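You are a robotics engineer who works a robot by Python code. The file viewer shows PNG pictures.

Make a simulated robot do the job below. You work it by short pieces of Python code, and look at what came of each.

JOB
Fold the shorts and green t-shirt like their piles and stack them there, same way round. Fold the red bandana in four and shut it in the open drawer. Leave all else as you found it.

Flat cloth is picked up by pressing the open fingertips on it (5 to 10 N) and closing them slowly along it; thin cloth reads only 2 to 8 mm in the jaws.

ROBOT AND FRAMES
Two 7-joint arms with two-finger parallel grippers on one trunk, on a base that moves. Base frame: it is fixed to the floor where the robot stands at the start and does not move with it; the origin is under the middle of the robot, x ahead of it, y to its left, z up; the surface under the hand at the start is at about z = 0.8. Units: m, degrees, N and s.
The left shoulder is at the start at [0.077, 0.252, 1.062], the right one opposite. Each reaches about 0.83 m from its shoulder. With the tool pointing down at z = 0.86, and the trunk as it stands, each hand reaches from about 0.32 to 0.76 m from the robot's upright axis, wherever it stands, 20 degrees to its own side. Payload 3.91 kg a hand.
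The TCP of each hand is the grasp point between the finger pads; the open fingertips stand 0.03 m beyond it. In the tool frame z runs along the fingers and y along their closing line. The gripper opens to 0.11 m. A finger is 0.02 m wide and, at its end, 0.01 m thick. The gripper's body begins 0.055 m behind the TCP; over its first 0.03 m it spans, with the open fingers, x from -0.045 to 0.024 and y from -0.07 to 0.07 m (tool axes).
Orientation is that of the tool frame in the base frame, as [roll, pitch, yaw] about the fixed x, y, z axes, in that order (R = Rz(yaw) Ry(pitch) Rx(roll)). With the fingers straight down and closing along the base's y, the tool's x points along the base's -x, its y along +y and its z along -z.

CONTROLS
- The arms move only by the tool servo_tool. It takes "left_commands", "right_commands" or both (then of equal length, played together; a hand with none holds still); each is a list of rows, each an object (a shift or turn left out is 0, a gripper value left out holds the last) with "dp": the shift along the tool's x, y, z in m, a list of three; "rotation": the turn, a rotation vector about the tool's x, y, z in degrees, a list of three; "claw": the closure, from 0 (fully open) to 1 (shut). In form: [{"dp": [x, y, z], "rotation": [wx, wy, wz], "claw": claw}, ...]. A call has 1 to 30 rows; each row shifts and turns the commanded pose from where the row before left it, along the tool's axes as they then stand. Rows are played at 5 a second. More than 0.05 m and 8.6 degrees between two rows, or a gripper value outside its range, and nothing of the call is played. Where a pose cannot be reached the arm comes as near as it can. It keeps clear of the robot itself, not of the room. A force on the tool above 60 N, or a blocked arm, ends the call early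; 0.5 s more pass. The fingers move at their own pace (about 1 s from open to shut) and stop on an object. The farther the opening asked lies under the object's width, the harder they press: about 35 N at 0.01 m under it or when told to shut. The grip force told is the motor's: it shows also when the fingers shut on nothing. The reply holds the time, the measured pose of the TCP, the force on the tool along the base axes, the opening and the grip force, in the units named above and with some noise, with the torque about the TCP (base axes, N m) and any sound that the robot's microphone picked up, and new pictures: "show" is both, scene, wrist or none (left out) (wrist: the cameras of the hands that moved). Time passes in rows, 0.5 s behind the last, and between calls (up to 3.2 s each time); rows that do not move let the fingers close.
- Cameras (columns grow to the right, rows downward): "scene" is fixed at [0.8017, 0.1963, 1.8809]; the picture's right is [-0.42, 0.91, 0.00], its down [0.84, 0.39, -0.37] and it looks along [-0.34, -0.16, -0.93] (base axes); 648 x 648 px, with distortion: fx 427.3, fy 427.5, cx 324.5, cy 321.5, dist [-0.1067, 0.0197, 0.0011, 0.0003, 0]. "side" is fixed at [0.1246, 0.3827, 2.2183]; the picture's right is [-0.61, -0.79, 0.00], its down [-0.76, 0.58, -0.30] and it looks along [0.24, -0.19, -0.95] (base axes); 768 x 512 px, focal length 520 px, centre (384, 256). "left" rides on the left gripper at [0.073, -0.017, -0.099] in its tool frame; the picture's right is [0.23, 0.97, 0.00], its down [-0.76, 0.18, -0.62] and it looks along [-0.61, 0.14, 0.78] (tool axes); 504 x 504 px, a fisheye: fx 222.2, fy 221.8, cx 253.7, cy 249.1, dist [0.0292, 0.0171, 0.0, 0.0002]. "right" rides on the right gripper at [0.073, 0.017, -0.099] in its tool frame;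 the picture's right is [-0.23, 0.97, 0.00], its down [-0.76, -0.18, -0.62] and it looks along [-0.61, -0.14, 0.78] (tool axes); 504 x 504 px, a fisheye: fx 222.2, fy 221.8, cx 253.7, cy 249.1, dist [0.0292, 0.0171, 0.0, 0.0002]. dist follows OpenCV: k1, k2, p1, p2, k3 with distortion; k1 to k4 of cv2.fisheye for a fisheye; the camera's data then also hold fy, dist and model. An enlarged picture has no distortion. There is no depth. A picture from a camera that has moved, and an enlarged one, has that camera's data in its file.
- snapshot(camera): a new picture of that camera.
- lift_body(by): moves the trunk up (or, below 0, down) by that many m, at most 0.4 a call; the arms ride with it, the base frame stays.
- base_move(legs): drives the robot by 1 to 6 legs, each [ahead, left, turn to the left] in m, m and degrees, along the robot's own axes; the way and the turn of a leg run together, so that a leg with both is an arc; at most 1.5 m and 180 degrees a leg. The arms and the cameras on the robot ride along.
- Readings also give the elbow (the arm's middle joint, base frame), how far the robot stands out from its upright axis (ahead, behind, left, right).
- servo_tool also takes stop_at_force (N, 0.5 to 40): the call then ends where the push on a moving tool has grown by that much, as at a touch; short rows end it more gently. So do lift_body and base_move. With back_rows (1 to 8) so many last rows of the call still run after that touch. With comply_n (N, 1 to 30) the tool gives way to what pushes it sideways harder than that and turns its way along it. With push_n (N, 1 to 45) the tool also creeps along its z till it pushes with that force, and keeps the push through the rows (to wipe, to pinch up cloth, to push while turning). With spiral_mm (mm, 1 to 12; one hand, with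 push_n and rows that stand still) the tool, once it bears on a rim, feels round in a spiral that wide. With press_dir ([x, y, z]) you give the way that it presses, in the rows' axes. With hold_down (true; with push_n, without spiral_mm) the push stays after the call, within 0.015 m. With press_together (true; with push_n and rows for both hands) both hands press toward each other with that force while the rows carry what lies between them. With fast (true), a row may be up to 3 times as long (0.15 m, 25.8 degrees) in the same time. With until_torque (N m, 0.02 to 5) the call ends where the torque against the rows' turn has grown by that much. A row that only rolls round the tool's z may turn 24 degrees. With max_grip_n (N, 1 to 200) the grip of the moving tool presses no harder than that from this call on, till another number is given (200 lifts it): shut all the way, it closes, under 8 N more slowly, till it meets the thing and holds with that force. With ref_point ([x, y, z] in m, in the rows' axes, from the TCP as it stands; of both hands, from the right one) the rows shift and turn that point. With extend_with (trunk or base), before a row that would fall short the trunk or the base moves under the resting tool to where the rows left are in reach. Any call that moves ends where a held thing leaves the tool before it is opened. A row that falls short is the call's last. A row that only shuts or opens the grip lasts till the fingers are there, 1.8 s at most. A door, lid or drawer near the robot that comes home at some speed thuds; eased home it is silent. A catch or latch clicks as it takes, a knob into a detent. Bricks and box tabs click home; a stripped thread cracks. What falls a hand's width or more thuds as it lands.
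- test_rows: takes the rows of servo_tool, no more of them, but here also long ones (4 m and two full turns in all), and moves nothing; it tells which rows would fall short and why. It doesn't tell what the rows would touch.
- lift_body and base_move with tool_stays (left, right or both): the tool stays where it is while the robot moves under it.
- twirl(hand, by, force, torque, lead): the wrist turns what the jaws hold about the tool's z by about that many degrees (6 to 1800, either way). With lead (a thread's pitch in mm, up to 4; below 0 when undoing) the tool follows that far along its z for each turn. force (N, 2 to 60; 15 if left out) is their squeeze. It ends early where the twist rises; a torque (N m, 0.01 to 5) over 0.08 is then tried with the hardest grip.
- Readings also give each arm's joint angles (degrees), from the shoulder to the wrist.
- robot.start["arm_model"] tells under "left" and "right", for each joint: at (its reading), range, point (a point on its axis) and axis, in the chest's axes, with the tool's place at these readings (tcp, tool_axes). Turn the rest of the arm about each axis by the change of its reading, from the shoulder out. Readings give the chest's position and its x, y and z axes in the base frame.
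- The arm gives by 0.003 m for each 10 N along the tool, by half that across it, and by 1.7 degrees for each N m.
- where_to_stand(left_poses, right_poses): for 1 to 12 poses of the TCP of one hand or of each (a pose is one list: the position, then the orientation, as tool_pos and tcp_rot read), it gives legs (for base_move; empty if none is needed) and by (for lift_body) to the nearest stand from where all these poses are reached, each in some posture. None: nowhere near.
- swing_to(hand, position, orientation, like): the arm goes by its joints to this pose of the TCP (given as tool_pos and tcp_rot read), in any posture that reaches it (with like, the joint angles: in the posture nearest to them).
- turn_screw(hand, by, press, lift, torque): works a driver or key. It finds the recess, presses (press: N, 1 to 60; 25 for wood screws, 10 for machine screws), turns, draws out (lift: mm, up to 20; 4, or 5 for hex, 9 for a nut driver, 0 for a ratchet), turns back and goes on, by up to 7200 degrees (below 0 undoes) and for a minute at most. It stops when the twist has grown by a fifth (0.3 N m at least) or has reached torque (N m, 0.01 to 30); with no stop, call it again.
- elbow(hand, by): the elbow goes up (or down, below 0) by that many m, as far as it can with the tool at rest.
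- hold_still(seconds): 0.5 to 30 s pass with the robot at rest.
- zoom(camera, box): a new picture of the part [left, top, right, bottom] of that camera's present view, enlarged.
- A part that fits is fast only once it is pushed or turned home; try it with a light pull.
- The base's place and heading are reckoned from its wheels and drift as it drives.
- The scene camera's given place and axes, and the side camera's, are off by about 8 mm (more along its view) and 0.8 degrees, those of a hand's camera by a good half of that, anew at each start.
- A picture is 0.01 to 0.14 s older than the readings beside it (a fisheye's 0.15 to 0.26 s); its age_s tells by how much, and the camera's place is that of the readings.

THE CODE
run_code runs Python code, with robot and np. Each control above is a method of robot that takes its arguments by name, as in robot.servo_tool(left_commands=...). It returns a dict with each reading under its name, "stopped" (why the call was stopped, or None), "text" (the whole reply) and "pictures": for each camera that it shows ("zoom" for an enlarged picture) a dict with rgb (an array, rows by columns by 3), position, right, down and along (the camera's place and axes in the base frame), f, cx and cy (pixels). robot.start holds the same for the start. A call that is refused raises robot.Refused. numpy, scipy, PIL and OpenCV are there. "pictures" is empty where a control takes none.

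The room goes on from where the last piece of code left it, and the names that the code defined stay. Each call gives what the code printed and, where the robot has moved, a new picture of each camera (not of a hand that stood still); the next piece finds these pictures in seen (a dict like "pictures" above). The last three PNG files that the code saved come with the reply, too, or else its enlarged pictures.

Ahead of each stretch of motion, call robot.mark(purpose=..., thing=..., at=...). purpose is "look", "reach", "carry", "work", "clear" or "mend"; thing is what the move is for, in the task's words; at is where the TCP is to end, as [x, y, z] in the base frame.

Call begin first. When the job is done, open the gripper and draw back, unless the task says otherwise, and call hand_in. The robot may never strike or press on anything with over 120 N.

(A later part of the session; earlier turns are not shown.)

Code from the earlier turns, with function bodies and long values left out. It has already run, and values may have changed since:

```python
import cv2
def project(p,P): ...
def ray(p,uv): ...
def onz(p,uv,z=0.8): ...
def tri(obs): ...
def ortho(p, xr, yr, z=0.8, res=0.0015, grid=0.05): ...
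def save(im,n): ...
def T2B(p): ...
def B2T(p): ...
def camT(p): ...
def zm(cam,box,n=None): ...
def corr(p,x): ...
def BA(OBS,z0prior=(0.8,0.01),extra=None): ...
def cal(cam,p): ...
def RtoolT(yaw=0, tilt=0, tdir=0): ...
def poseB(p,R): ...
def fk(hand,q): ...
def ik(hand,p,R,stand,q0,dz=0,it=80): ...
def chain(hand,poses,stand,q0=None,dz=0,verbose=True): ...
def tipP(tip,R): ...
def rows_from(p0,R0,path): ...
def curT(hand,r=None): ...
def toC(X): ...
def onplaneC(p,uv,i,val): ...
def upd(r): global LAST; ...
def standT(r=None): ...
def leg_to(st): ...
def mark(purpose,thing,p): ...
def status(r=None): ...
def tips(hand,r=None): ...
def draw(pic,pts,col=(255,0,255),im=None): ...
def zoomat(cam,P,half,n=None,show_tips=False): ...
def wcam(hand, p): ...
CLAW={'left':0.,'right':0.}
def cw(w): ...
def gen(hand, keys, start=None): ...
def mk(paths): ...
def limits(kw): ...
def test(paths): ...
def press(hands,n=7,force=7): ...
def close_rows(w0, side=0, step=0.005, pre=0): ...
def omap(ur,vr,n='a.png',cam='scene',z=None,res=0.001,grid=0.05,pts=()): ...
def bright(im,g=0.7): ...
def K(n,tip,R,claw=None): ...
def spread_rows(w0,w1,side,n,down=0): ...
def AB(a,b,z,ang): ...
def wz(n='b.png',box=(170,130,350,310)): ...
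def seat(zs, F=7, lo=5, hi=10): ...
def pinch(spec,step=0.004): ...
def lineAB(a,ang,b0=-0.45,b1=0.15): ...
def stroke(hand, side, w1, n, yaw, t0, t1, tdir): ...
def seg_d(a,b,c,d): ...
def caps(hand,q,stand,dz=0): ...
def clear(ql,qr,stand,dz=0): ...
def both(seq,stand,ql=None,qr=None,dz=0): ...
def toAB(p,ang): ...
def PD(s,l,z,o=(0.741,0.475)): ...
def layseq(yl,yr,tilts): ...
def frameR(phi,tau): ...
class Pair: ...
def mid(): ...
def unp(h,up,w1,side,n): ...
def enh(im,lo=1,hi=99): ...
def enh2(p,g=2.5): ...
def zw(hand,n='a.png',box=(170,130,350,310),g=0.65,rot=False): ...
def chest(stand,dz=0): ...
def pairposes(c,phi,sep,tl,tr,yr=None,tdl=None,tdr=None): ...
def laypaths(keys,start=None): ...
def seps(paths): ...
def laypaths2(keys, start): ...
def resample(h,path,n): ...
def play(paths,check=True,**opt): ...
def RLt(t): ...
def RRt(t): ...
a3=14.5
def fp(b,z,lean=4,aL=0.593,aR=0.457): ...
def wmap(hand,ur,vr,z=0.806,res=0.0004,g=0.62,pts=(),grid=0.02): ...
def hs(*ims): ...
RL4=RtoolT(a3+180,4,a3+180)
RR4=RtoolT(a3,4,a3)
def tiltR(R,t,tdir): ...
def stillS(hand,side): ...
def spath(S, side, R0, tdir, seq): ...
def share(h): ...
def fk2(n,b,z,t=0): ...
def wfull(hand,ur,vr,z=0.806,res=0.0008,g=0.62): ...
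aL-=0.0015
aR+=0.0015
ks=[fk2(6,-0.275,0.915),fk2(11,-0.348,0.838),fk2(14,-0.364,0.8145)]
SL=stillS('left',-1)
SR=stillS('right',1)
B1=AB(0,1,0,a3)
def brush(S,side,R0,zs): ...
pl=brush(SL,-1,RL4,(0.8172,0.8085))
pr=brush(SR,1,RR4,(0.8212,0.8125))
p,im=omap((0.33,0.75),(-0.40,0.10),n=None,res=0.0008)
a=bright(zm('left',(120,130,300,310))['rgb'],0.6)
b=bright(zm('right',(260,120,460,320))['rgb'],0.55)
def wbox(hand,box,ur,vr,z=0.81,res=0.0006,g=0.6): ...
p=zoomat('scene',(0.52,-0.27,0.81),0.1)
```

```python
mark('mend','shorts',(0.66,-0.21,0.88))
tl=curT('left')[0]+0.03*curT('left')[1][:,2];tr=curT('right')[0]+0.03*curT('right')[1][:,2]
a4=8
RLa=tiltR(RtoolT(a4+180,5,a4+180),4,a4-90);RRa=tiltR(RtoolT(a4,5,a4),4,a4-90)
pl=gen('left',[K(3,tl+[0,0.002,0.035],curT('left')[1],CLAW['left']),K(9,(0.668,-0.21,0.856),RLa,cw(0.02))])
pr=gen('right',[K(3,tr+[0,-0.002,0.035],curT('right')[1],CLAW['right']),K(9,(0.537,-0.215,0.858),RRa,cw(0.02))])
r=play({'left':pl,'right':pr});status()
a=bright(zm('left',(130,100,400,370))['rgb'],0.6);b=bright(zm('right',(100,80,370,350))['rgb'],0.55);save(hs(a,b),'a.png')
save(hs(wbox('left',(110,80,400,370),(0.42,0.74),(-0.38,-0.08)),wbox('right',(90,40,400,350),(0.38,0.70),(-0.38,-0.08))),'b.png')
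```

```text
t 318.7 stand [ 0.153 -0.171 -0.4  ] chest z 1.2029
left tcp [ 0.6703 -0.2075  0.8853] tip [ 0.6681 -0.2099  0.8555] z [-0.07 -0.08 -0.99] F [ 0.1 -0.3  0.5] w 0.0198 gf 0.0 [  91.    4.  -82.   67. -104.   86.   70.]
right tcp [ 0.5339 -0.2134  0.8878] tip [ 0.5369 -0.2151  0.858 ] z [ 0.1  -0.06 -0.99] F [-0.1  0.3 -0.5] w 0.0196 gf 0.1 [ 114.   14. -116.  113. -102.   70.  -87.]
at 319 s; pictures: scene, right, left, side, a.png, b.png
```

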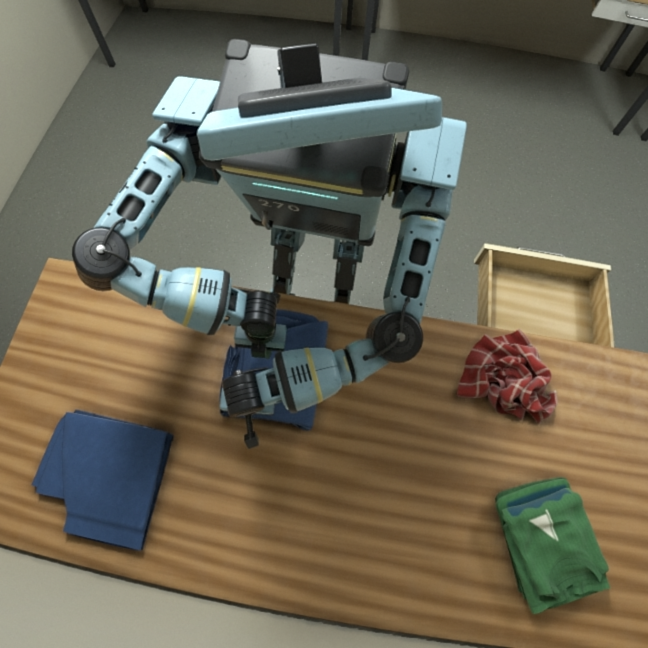

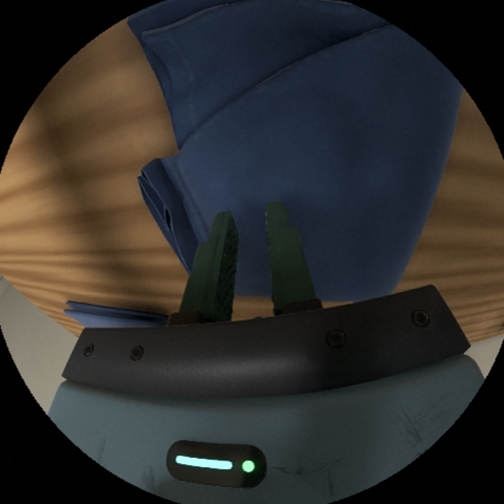

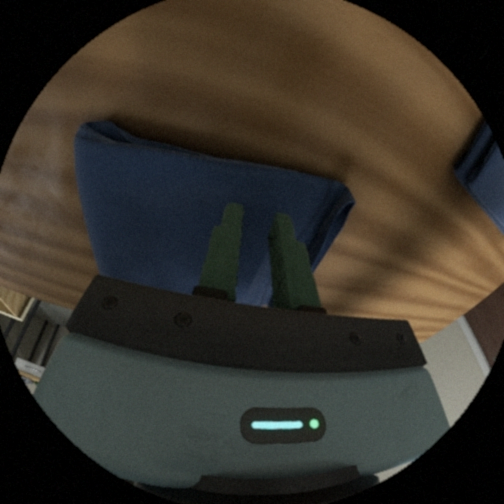

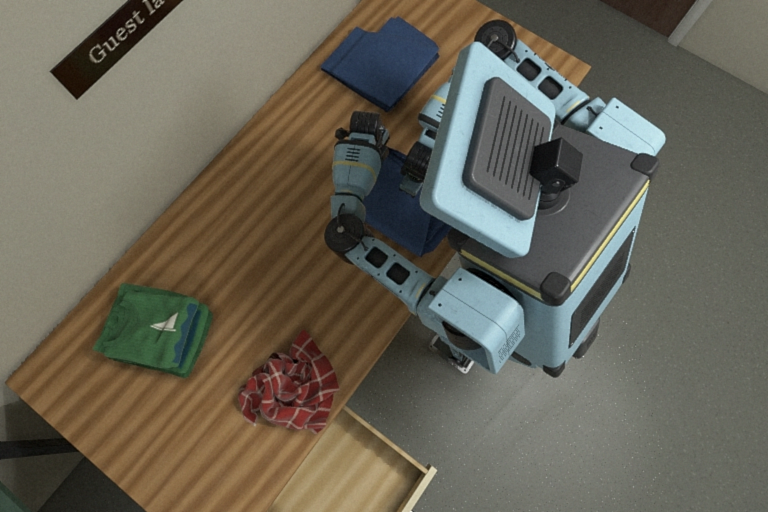

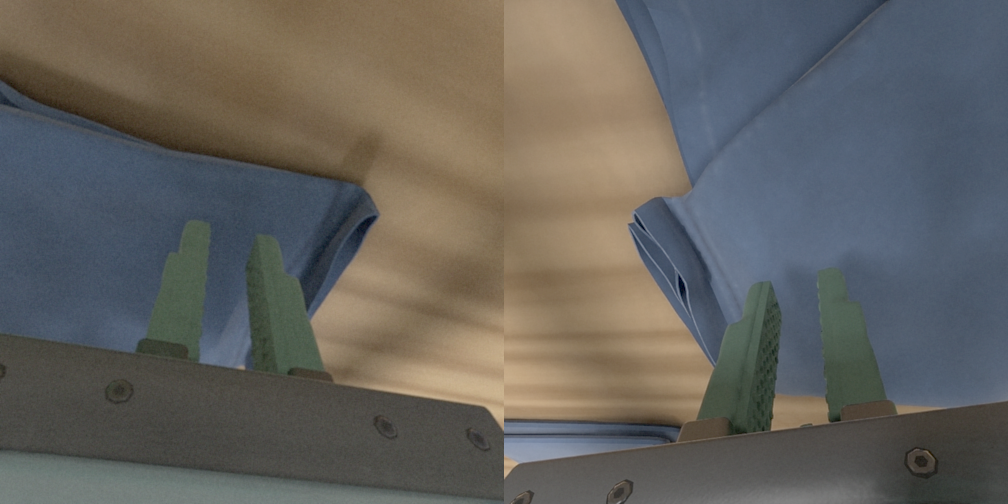

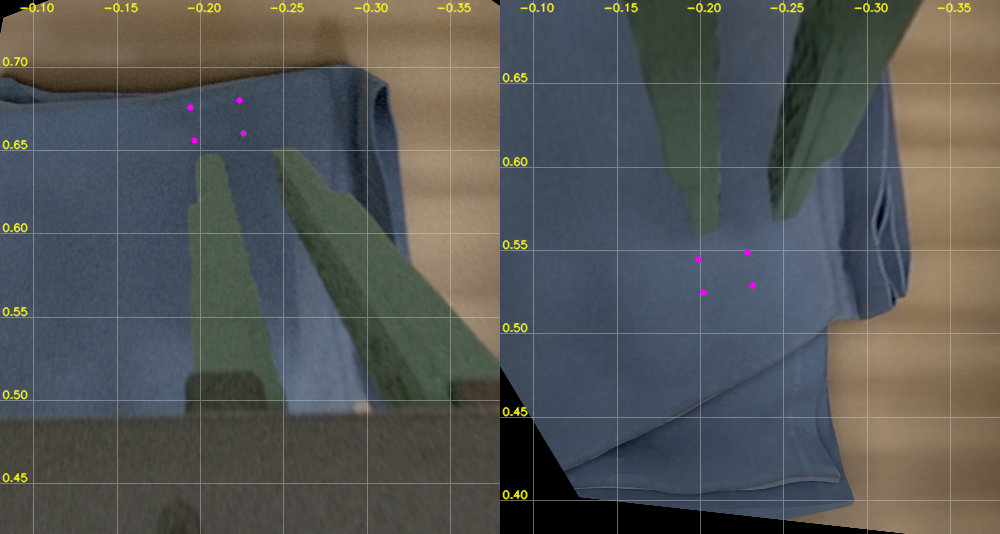

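```python
RL0=RtoolT(a4+180,4,a4+180);RR0=RtoolT(a4,4,a4)
pl=gen('left',[K(6,(0.668,-0.232,0.816),tiltR(RL0,3,a4-90))])
pr=gen('right',[K(6,(0.538,-0.240,0.818),tiltR(RR0,3,a4-90))])
r=play({'left':pl,'right':pr})
seat({'left':0.8112,'right':0.8135},F=4.5,lo=3.5,hi=6.5);status()
```

```text
F {'left': 1.5, 'right': 1.4}
F {'left': 1.8, 'right': 2.1}
F {'left': 3.5, 'right': 2.6}
F {'left': 3.4, 'right': 4.3}
F {'left': 3.5, 'right': 4.1}
t 323.3 stand [ 0.153 -0.171 -0.4  ] chest z 1.2029
left tcp [ 0.6692 -0.2299  0.8379] tip [ 0.6672 -0.2318  0.808 ] z [-0.07 -0.06 -1.  ] F [-0.3 -0.1  4.9] w 0.0197 gf 0.0 [  88.   -2.  -85.   58. -107.   82.   68.]
right tcp [ 0.5355 -0.2389  0.8402] tip [ 0.5379 -0.2401  0.8103] z [ 0.08 -0.04 -1.  ] F [0.7 0.2 3.4] w 0.0194 gf 0.0 [ 109.   17. -120.  111. -107.   66.  -90.]
at 323 s; pictures: scene, right, left, side
```

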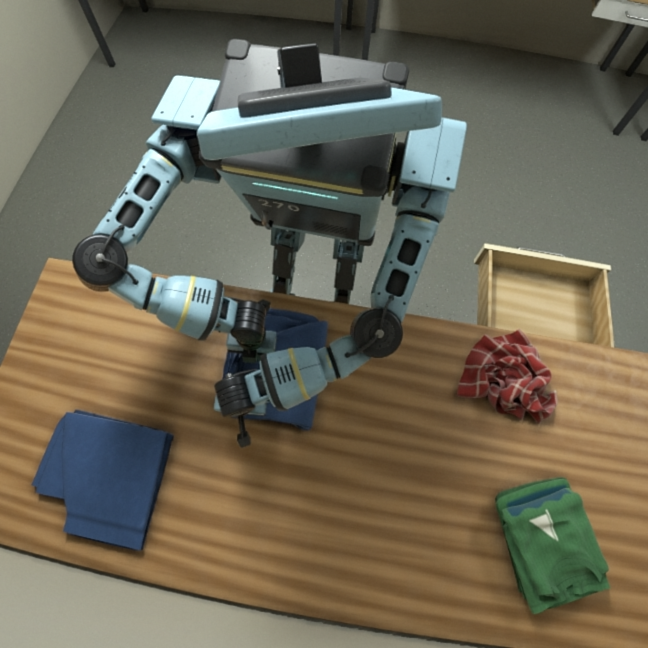

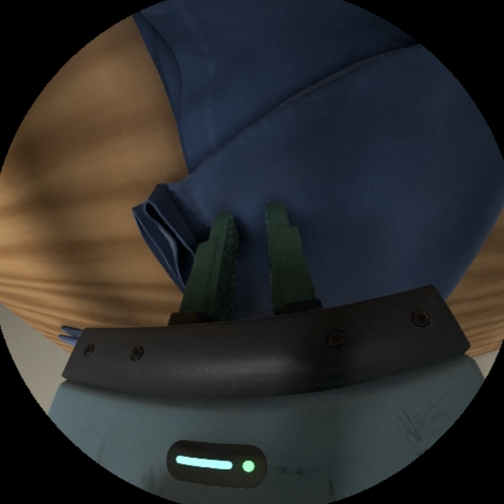

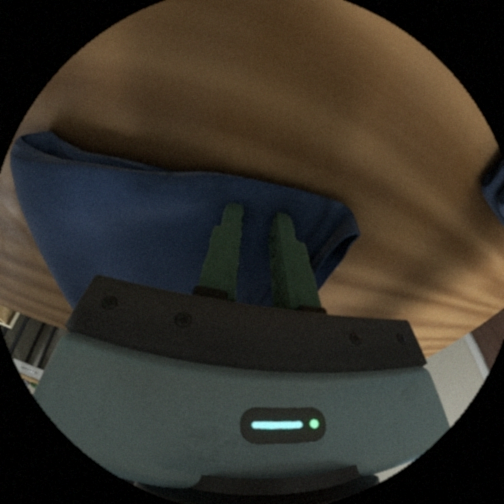

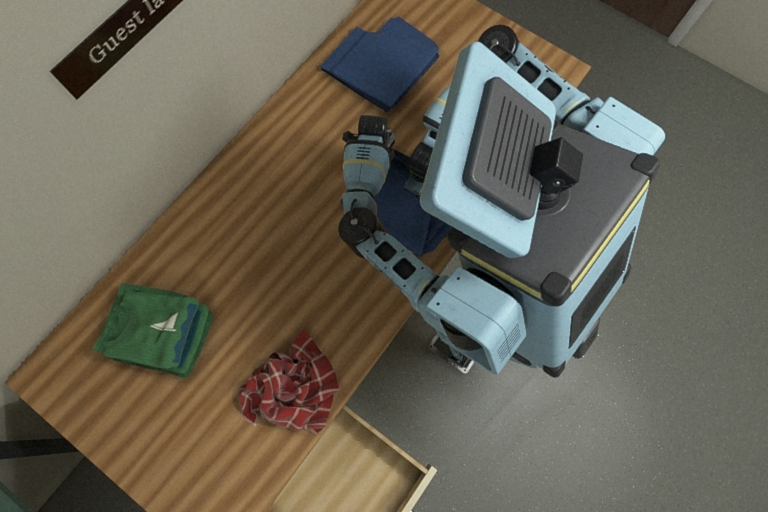

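```python
SL=stillS('left',-1);SR=stillS('right',1)
seq=[(0.028,3,0),(0.037,2.5,0),(0.046,2,0),(0.055,1.3,0),(0.064,0.6,0),(0.073,0,0),(0.082,-0.5,0),(0.091,-0.8,0),(0.100,-0.8,0),(0.108,-0.7,0)]
r=play({'left':spath(SL,-1,RL0,a4-90,seq),'right':spath(SR,1,RR0,a4-90,seq)});status()
a=bright(zm('left',(130,100,400,370))['rgb'],0.6);b=bright(zm('right',(100,80,370,350))['rgb'],0.55);save(hs(a,b),'a.png')
```

```text
t 325.7 stand [ 0.153 -0.171 -0.4  ] chest z 1.2028
left tcp [ 0.6756 -0.2742  0.8361] tip [ 0.6735 -0.2738  0.8062] z [-0.07  0.01 -1.  ] F [-0.6  1.7  3.7] w 0.1079 gf 1.3 [  90.  -17.  -86.   36. -107.   83.   62.]
right tcp [ 0.5425 -0.2833  0.8389] tip [ 0.5444 -0.2823  0.809 ] z [ 0.06  0.03 -1.  ] F [-0.5  1.8  3.4] w 0.1078 gf 0.2 [ 110.   27. -121.  115. -109.   60.  -96.]
at 326 s; pictures: scene, right, left, side, a.png
```

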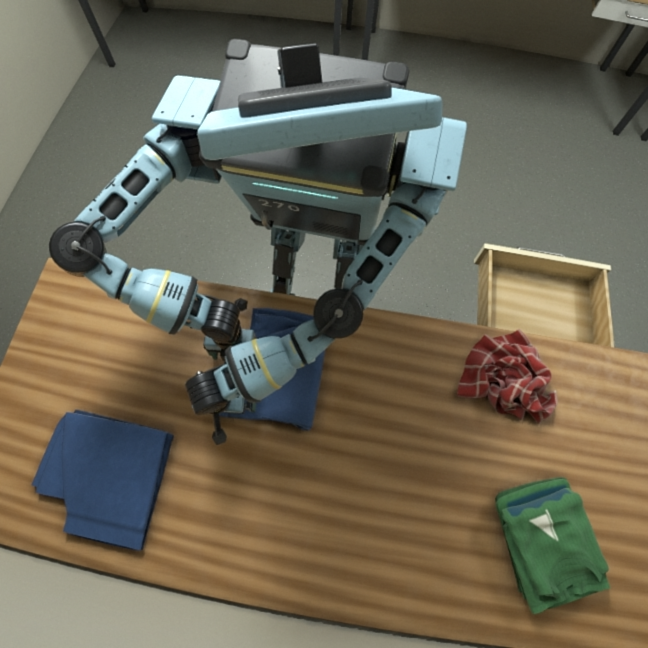

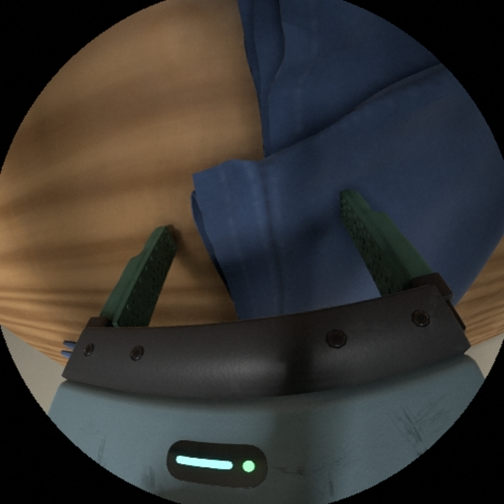

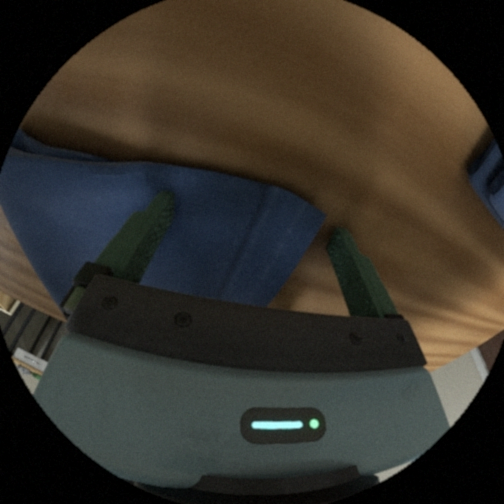

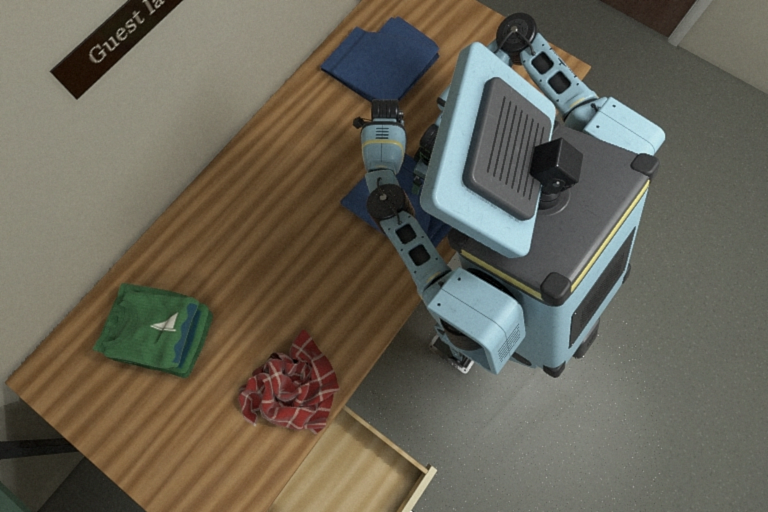

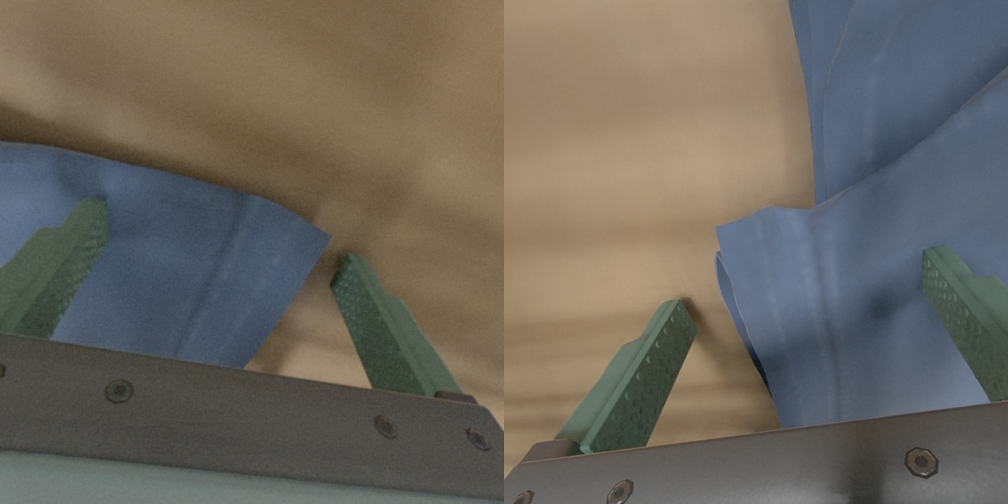

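```python
p,im=omap((0.33,0.75),(-0.40,0.05),n=None,res=0.0008,z=0.812);p2,im2=omap((0.33,0.75),(-0.40,0.05),n=None,res=0.0008,z=0.812,cam='side');save(hs(bright(im,0.7),bright(im2,0.7)),'c.png')
save(hs(wbox('left',(0,80,300,380),(0.36,0.74),(-0.38,-0.02),res=0.0008),wbox('right',(180,0,504,330),(0.36,0.74),(-0.38,-0.02),res=0.0008)),'b.png')
```

```text
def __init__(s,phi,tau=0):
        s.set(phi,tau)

at 327 s; pictures: c.png, b.png
```

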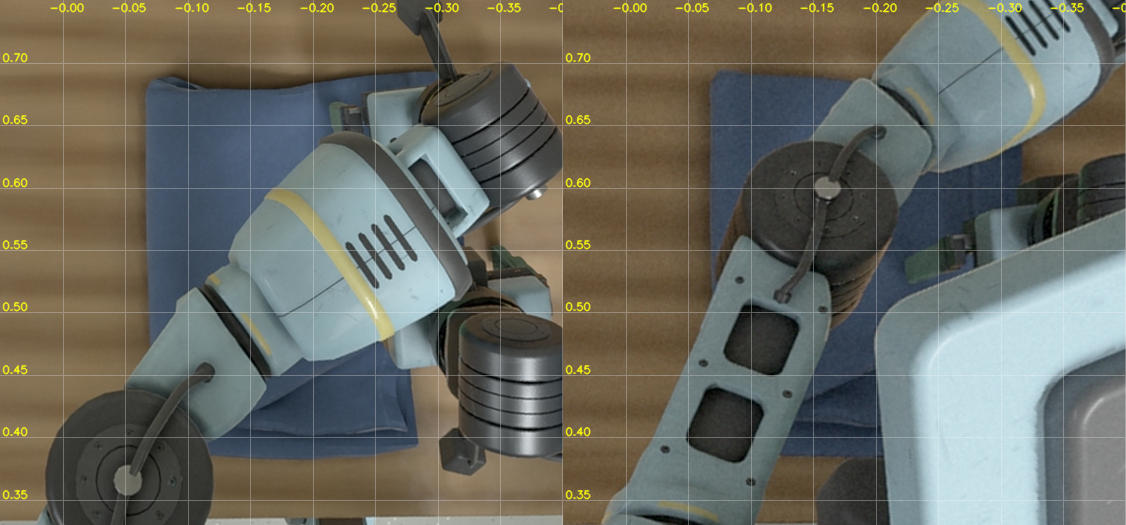

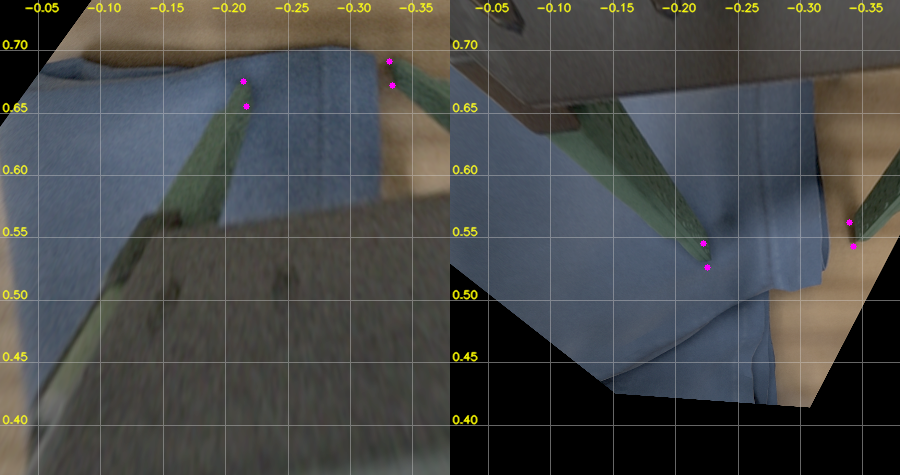

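```python
mark('reach','shorts',(0.66,-0.11,0.84))
tl=curT('left')[0]+0.03*curT('left')[1][:,2];tr=curT('right')[0]+0.03*curT('right')[1][:,2]
a5=1.5
RLp=RtoolT(a5+180,0,0);RRp=RtoolT(a5-180,0,0)
N=24
pl=gen('left',[K(3,tl+[0,0.004,0.035],curT('left')[1],CLAW['left']),K(14,(0.668,-0.125,0.868),RtoolT(a5+182,3,180),cw(0.07)),K(N,(0.66,-0.105,0.852),RLp,cw(0.055))])
pr=gen('right',[K(2,tr+[-0.002,0.002,0.026],RtoolT(5,4,a4),CLAW['right']),K(9,(0.48,-0.22,0.868),RtoolT(-50),cw(0.09)),K(17,(0.44,-0.15,0.866),RtoolT(-120),cw(0.065)),K(N,(0.428,-0.108,0.854),RRp,cw(0.055))])
print(limits(mk({'left':pl,'right':pr})))
both([(pl[i][:2],pr[i][:2]) for i in range(2,N,4)]+[(pl[-1][:2],pr[-1][:2])],standT(),dz=0.13)
r=play({'left':pl,'right':pr});status()
save(hs(wbox('left',(100,60,420,340),(0.56,0.74),(-0.22,-0.02),res=0.0004,z=0.814),wbox('right',(100,60,420,340),(0.36,0.54),(-0.22,-0.02),res=0.0004,z=0.814)),'b.png')
p,im=omap((0.33,0.75),(-0.40,0.05),n=None,res=0.0008,z=0.812);save(bright(im,0.7),'c.png')
```

```text
{'left_commands': (24, np.float64(0.019), np.float64(0.6)), 'right_commands': (24, np.float64(0.016), np.float64(10.5))}
L [ 0.68 -0.27  0.87] 0.000 [  92  -14  -85   43 -106   87   66] R [ 0.54 -0.28  0.87] 0.000 [ 113   27 -118  118 -105   65  -87] (np.float64(0.025), 'fore', 'fore')
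L [ 0.67 -0.23  0.89] 0.000 [  93   -3  -84   59 -105   89   69] R [ 0.5  -0.24  0.89] 0.000 [ 111   23 -112  121 -102   71  -48] (np.float64(0.058), 'fore', 'fore')
L [ 0.67 -0.16  0.9 ] 0.000 [  93   10  -83   74 -104   90   68] R [ 0.47 -0.2   0.9 ] 0.000 [ 107   17 -108  122 -102   75   -6] (np.float64(0.088), 'mot', 'body')
L [ 0.67 -0.12  0.9 ] 0.000 [  93   16  -83   80 -104   90   67] R [ 0.45 -0.17  0.9 ] 0.000 [ 104   10 -105  120 -104   79   34] (np.float64(0.105), 'fore', 'cam')
L [ 0.66 -0.11  0.89] 0.000 [  92   18  -84   84 -106   89   67] R [ 0.44 -0.13  0.89] 0.000 [  99    5 -102  116 -105   83   72] (np.float64(0.087), 'fore', 'cam')
L [ 0.66 -0.11  0.88] 0.000 [  91   20  -85   86 -107   88   67] R [ 0.43 -0.11  0.88] 0.000 [  95    1 -100  112 -108   87  107] (np.float64(0.089), 'mot', 'cam')
L [ 0.66 -0.1   0.88] 0.000 [  91   20  -85   86 -108   88   67] R [ 0.43 -0.11  0.88] 0.000 [  94    1 -100  112 -108   87  111] (np.float64(0.09), 'mot', 'cam')
t 334.2 stand [ 0.153 -0.171 -0.4  ] chest z 1.2035
left tcp [ 0.6606 -0.1048  0.8816] tip [ 0.6603 -0.1048  0.8516] z [-0.01  0.   -1.  ] F [ 0.1 -0.5  0.3] w 0.0545 gf 0.0 [  91.   20.  -85.   85. -107.   88.   67.]
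right tcp [ 0.4276 -0.1079  0.8842] tip [ 0.4276 -0.1079  0.8542] z [ 0. -0. -1.] F [-0.2  0.6 -0.4] w 0.0546 gf 0.0 [  94.    1. -100.  112. -108.   87.  110.]
at 334 s; pictures: scene, right, left, side, b.png, c.png
```

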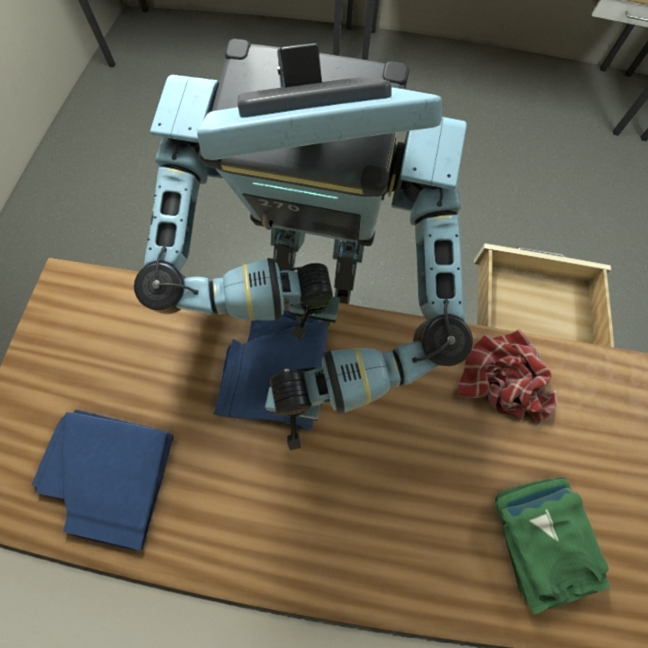

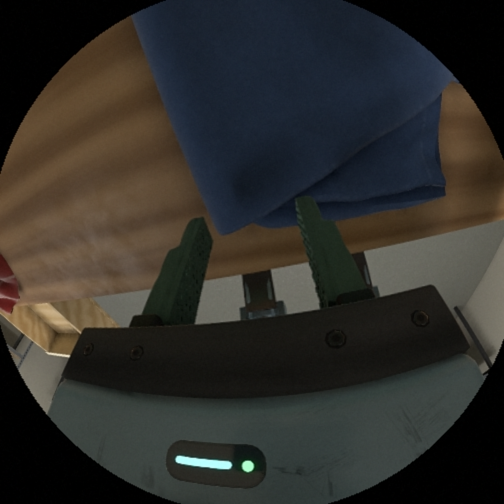

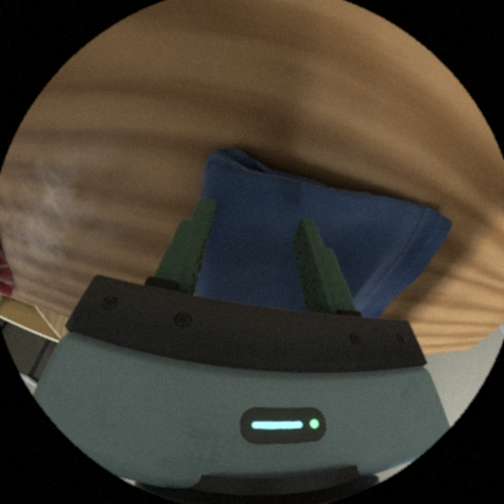

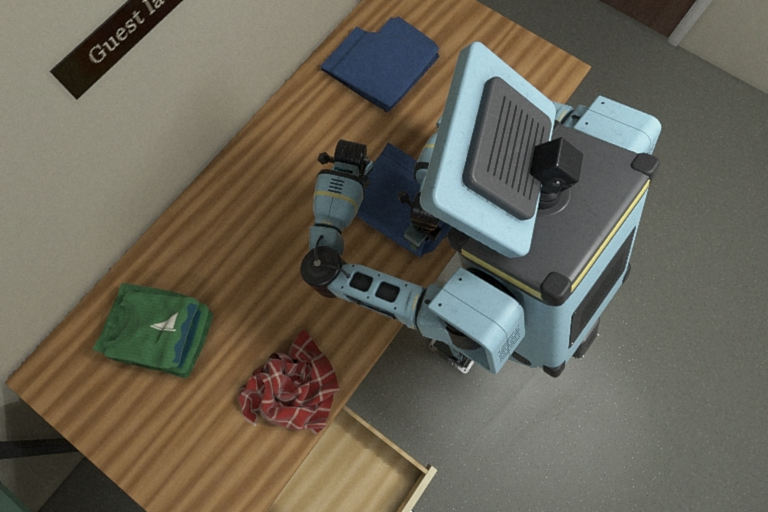

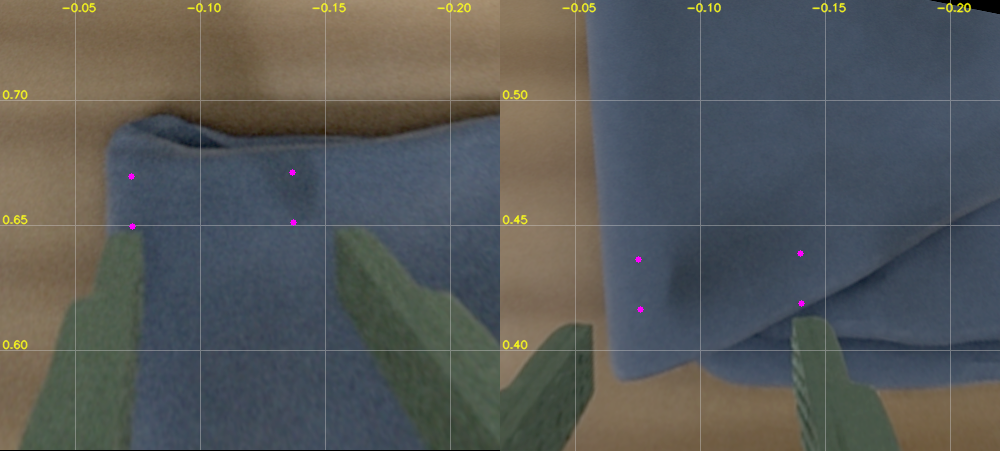

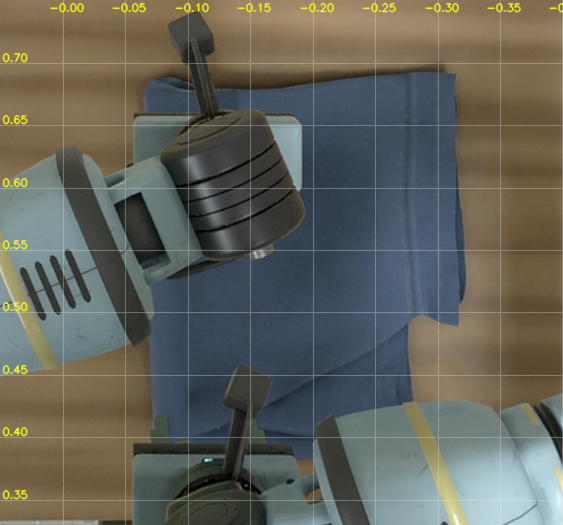

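```python
RLq=tiltR(RLp,1.2,a5-90);RRq=tiltR(RRp,1.2,a5-90)
r=play({'left':gen('left',[K(6,(0.659,-0.1055,0.816),RLq)]),'right':gen('right',[K(6,(0.433,-0.109,0.818),RRq)])})
seat({'left':0.8068,'right':0.809},F=8.5,lo=7,hi=10.5);status();share('left');share('right')
wz('b.png',box=(140,110,380,350))
```

```text
F {'left': 8.7, 'right': 10.1}
t 336.6 stand [ 0.153 -0.171 -0.4  ] chest z 1.204
left tcp [ 0.6585 -0.1054  0.8388] tip [ 0.6587 -0.106   0.8088] z [ 0.01 -0.02 -1.  ] F [-0.6  0.1  8.7] w 0.0545 gf 0.0 [  87.   20.  -86.   83. -111.   82.   66.]
right tcp [ 0.4326 -0.1081  0.8398] tip [ 0.4327 -0.1084  0.8098] z [ 0.   -0.01 -1.  ] F [ 0.7 -0.9  9.8] w 0.0544 gf 0.1 [  91.    0. -104.  107. -112.   83.  108.]
left Ft [-0.5  0.1 -8.7] Tt [0.206 0.009 0.012] y of load -0.024
right Ft [ 0.7  1.  -9.8] Tt [0.146 0.105 0.061] y of load -0.018
at 337 s; pictures: scene, right, left, side, b.png
```

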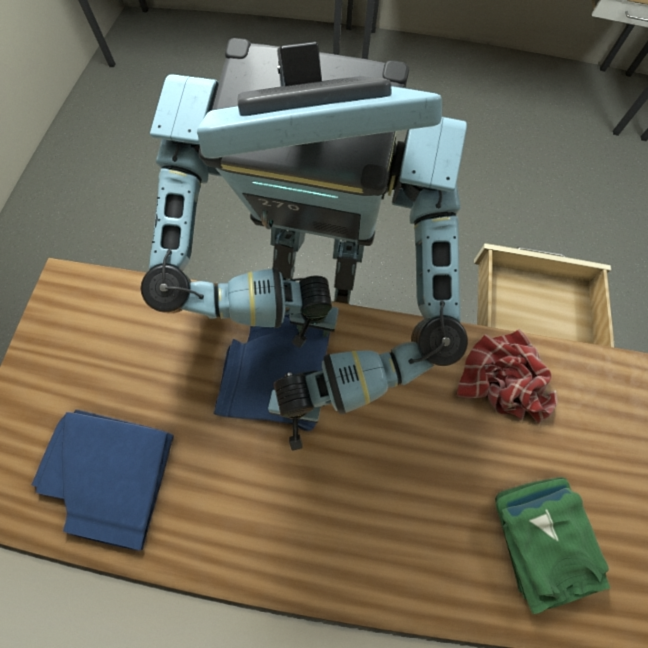

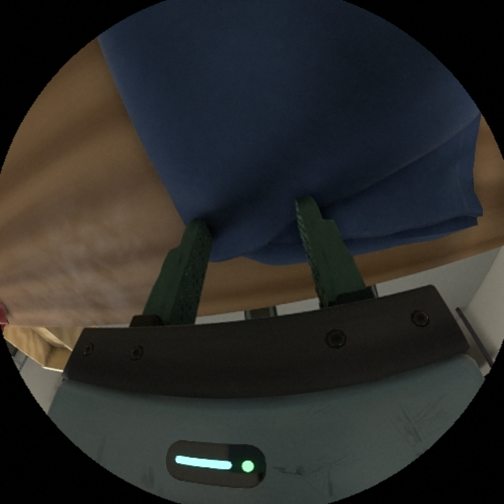

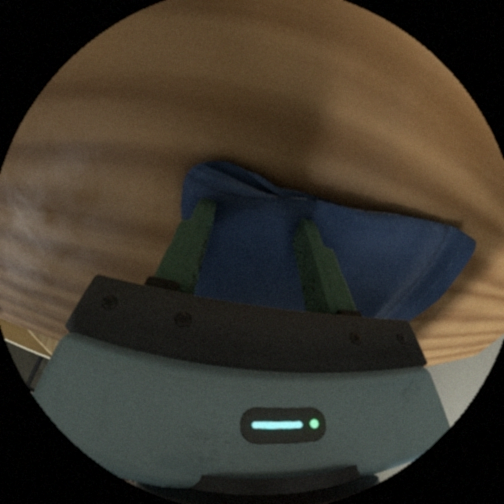

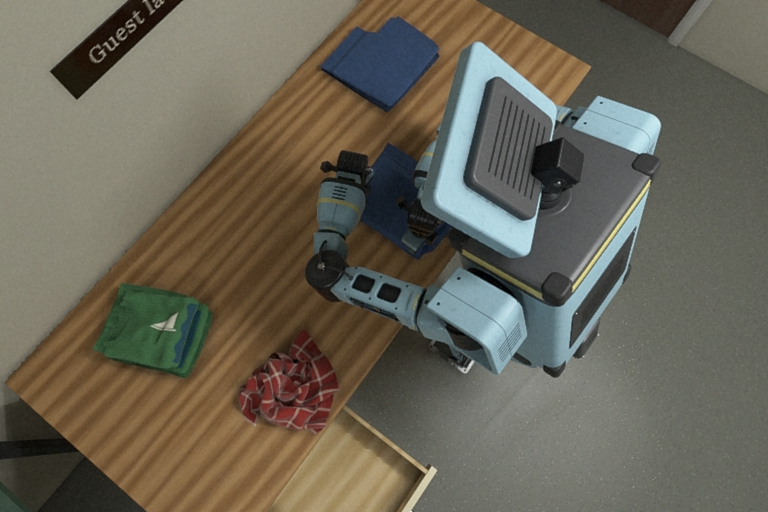

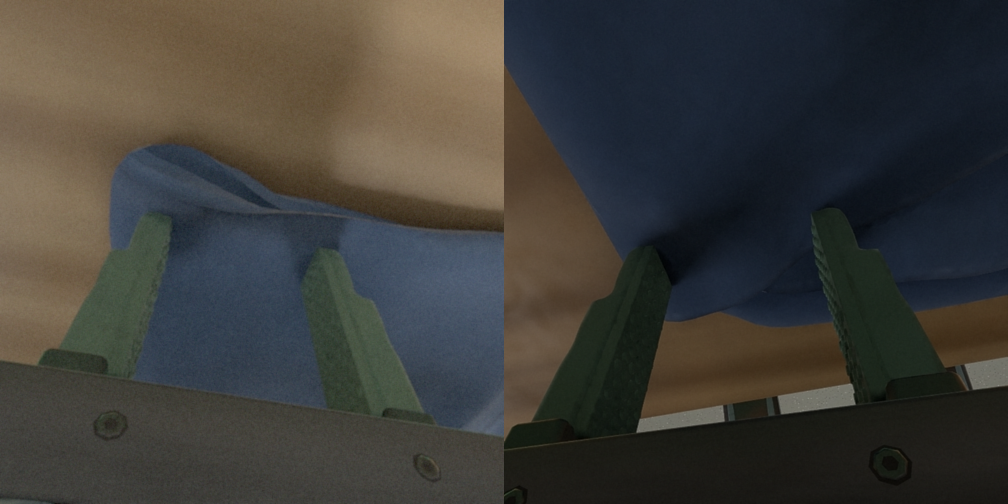

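```python
r=pinch({'left':1,'right':1});status()
wz('b.png',box=(140,110,380,350))
p,im=omap((0.33,0.75),(-0.40,0.05),n=None,res=0.0008,z=0.812);p2,im2=omap((0.33,0.75),(-0.40,0.05),n=None,res=0.0008,z=0.812,cam='side');save(hs(bright(im,0.7),bright(im2,0.7)),'c.png')
```

```text
t 342.8 stand [ 0.153 -0.171 -0.4  ] chest z 1.2037
left tcp [ 0.6589 -0.1299  0.8414] tip [ 0.659  -0.1305  0.8114] z [ 0.   -0.02 -1.  ] F [-2.6  2.9 13.4] w 0.0086 gf 34.3 [  88.   16.  -86.   80. -110.   83.   66.]
right tcp [ 0.433  -0.1319  0.8401] tip [ 0.4331 -0.1323  0.8101] z [ 0.   -0.01 -1.  ] F [0.9 3.5 6.4] w 0.0104 gf 33.5 [  92.    4. -105.  111. -113.   83.  109.]
at 343 s; pictures: scene, right, left, side, b.png, c.png
```

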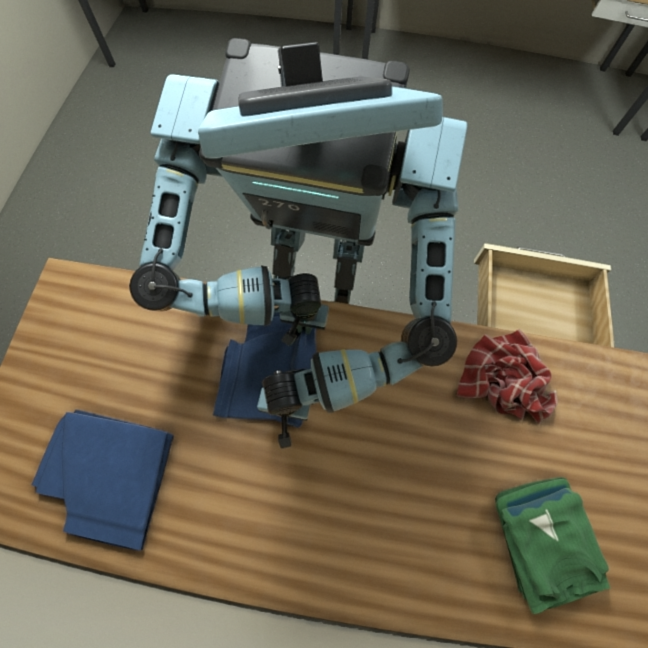

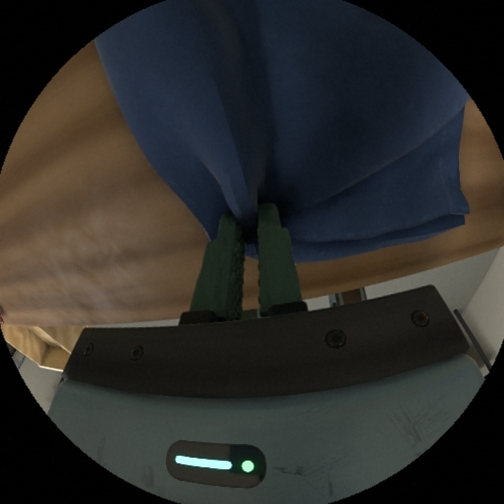

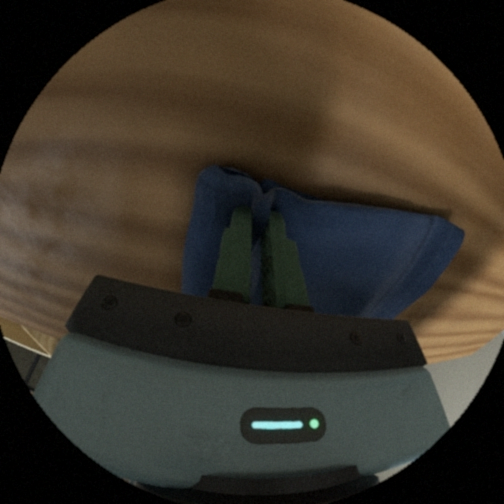

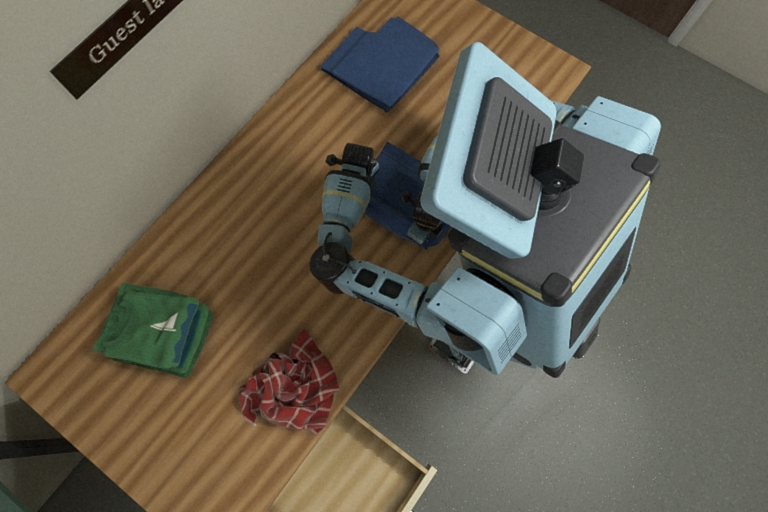

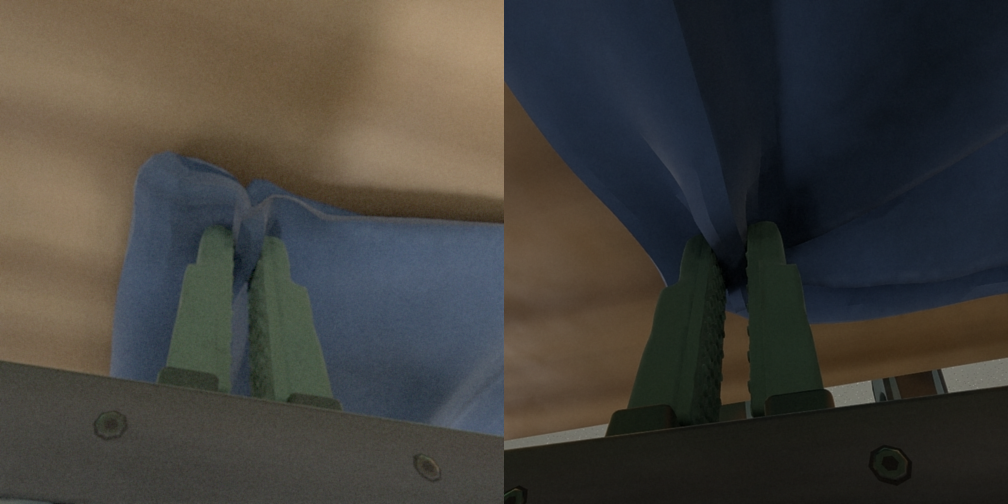

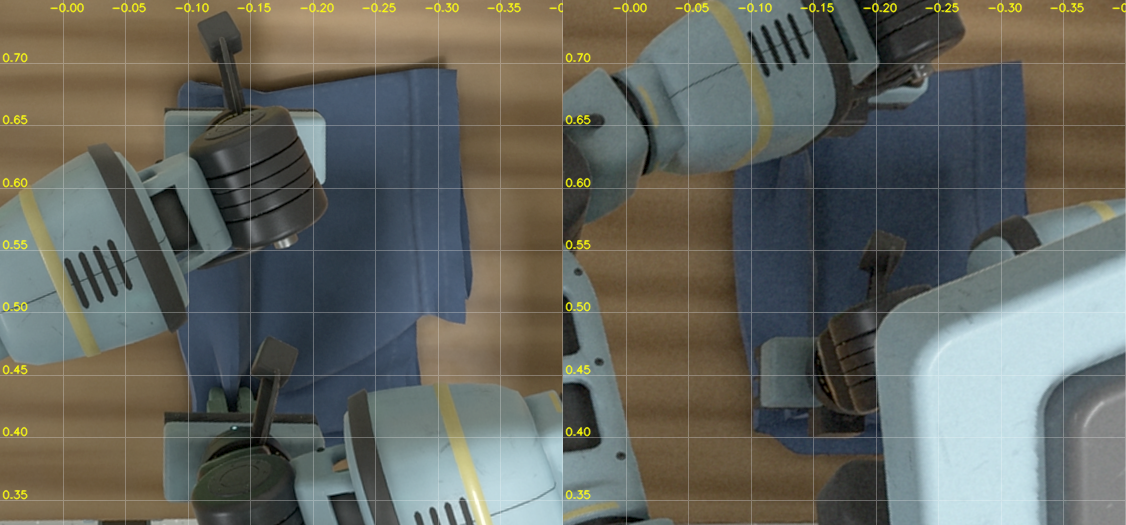

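```python
a=bright(zm('left',(195,150,305,260))['rgb'],0.5);b=bright(zm('right',(195,170,305,280))['rgb'],0.45);save(hs(a,b),'a.png')
p=zoomat('scene',(0.67,-0.13,0.815),0.05);a=bright(p['rgb'],0.55)
p=zoomat('side',(0.43,-0.12,0.815),0.05);b=bright(p['rgb'],0.55);save(hs(a,b),'b.png')
```

```text
at 343 s; pictures: a.png, b.png
```

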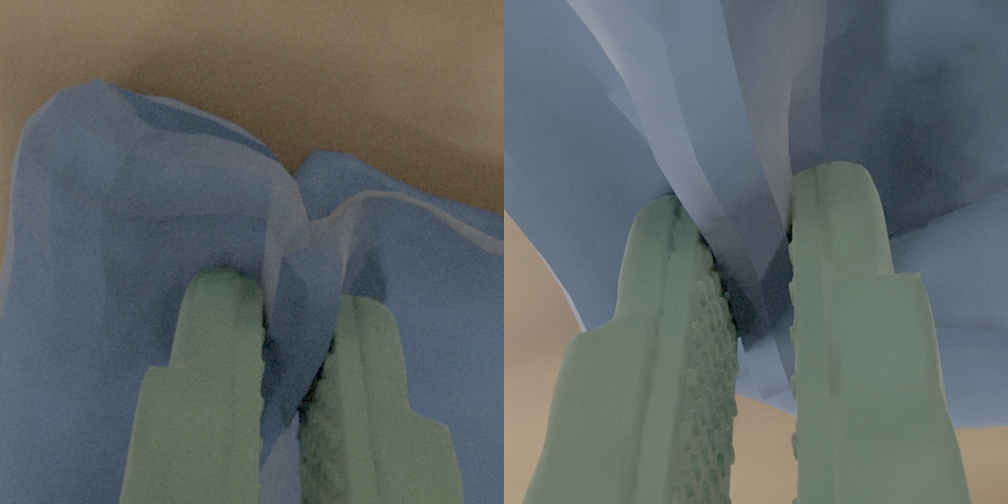

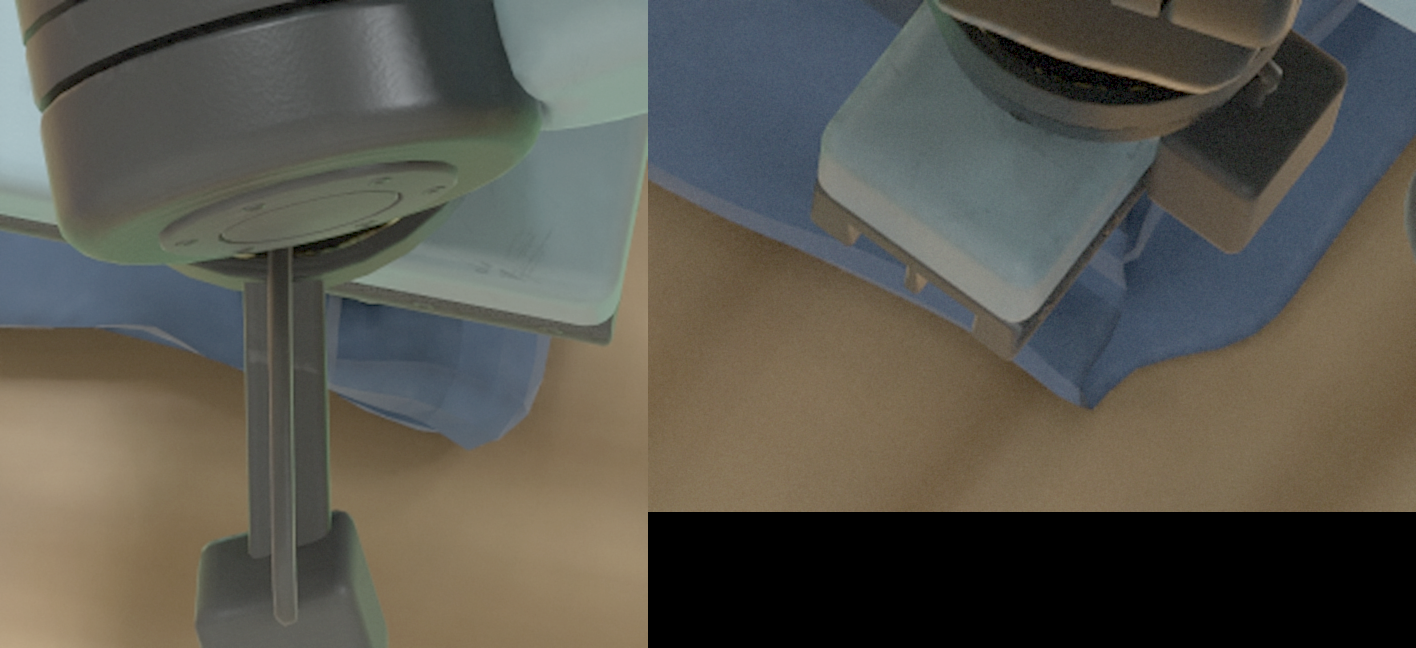

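```python
mark('carry','shorts',(0.83,-0.54,0.88))
PS=Pair(-88.5,0);c0=mid();print(c0)
pp=PS.paths([(2,c0+[0,-0.003,0.018],-88.5,0,0.0),(6,c0+[0,-0.04,0.062],-88.5,0,0.0)],(c0,-88.5,0,0))
r=play(pp);status()
wz('b.png',box=(120,90,400,370))
p=zoomat('side',(0.53,-0.17,0.84),0.14);save(bright(p['rgb'],0.55),'c.png')
```

```text
[ 0.5461 -0.1314  0.8108]
t 344.6 stand [ 0.153 -0.171 -0.4  ] chest z 1.2035
left tcp [ 0.6596 -0.1697  0.8978] tip [ 0.6597 -0.1703  0.8678] z [ 0.   -0.02 -1.  ] F [-0.1 -0.2 -0.4] w 0.0076 gf 31.2 [  92.   11.  -84.   80. -107.   88.   70.]
right tcp [ 0.4343 -0.173   0.8996] tip [ 0.4343 -0.1736  0.8696] z [ 0.   -0.02 -1.  ] F [-0.2  0.6 -0.9] w 0.0098 gf 31.3 [  98.   11. -100.  122. -107.   87.  110.]
at 345 s; pictures: scene, right, left, side, b.png, c.png
```

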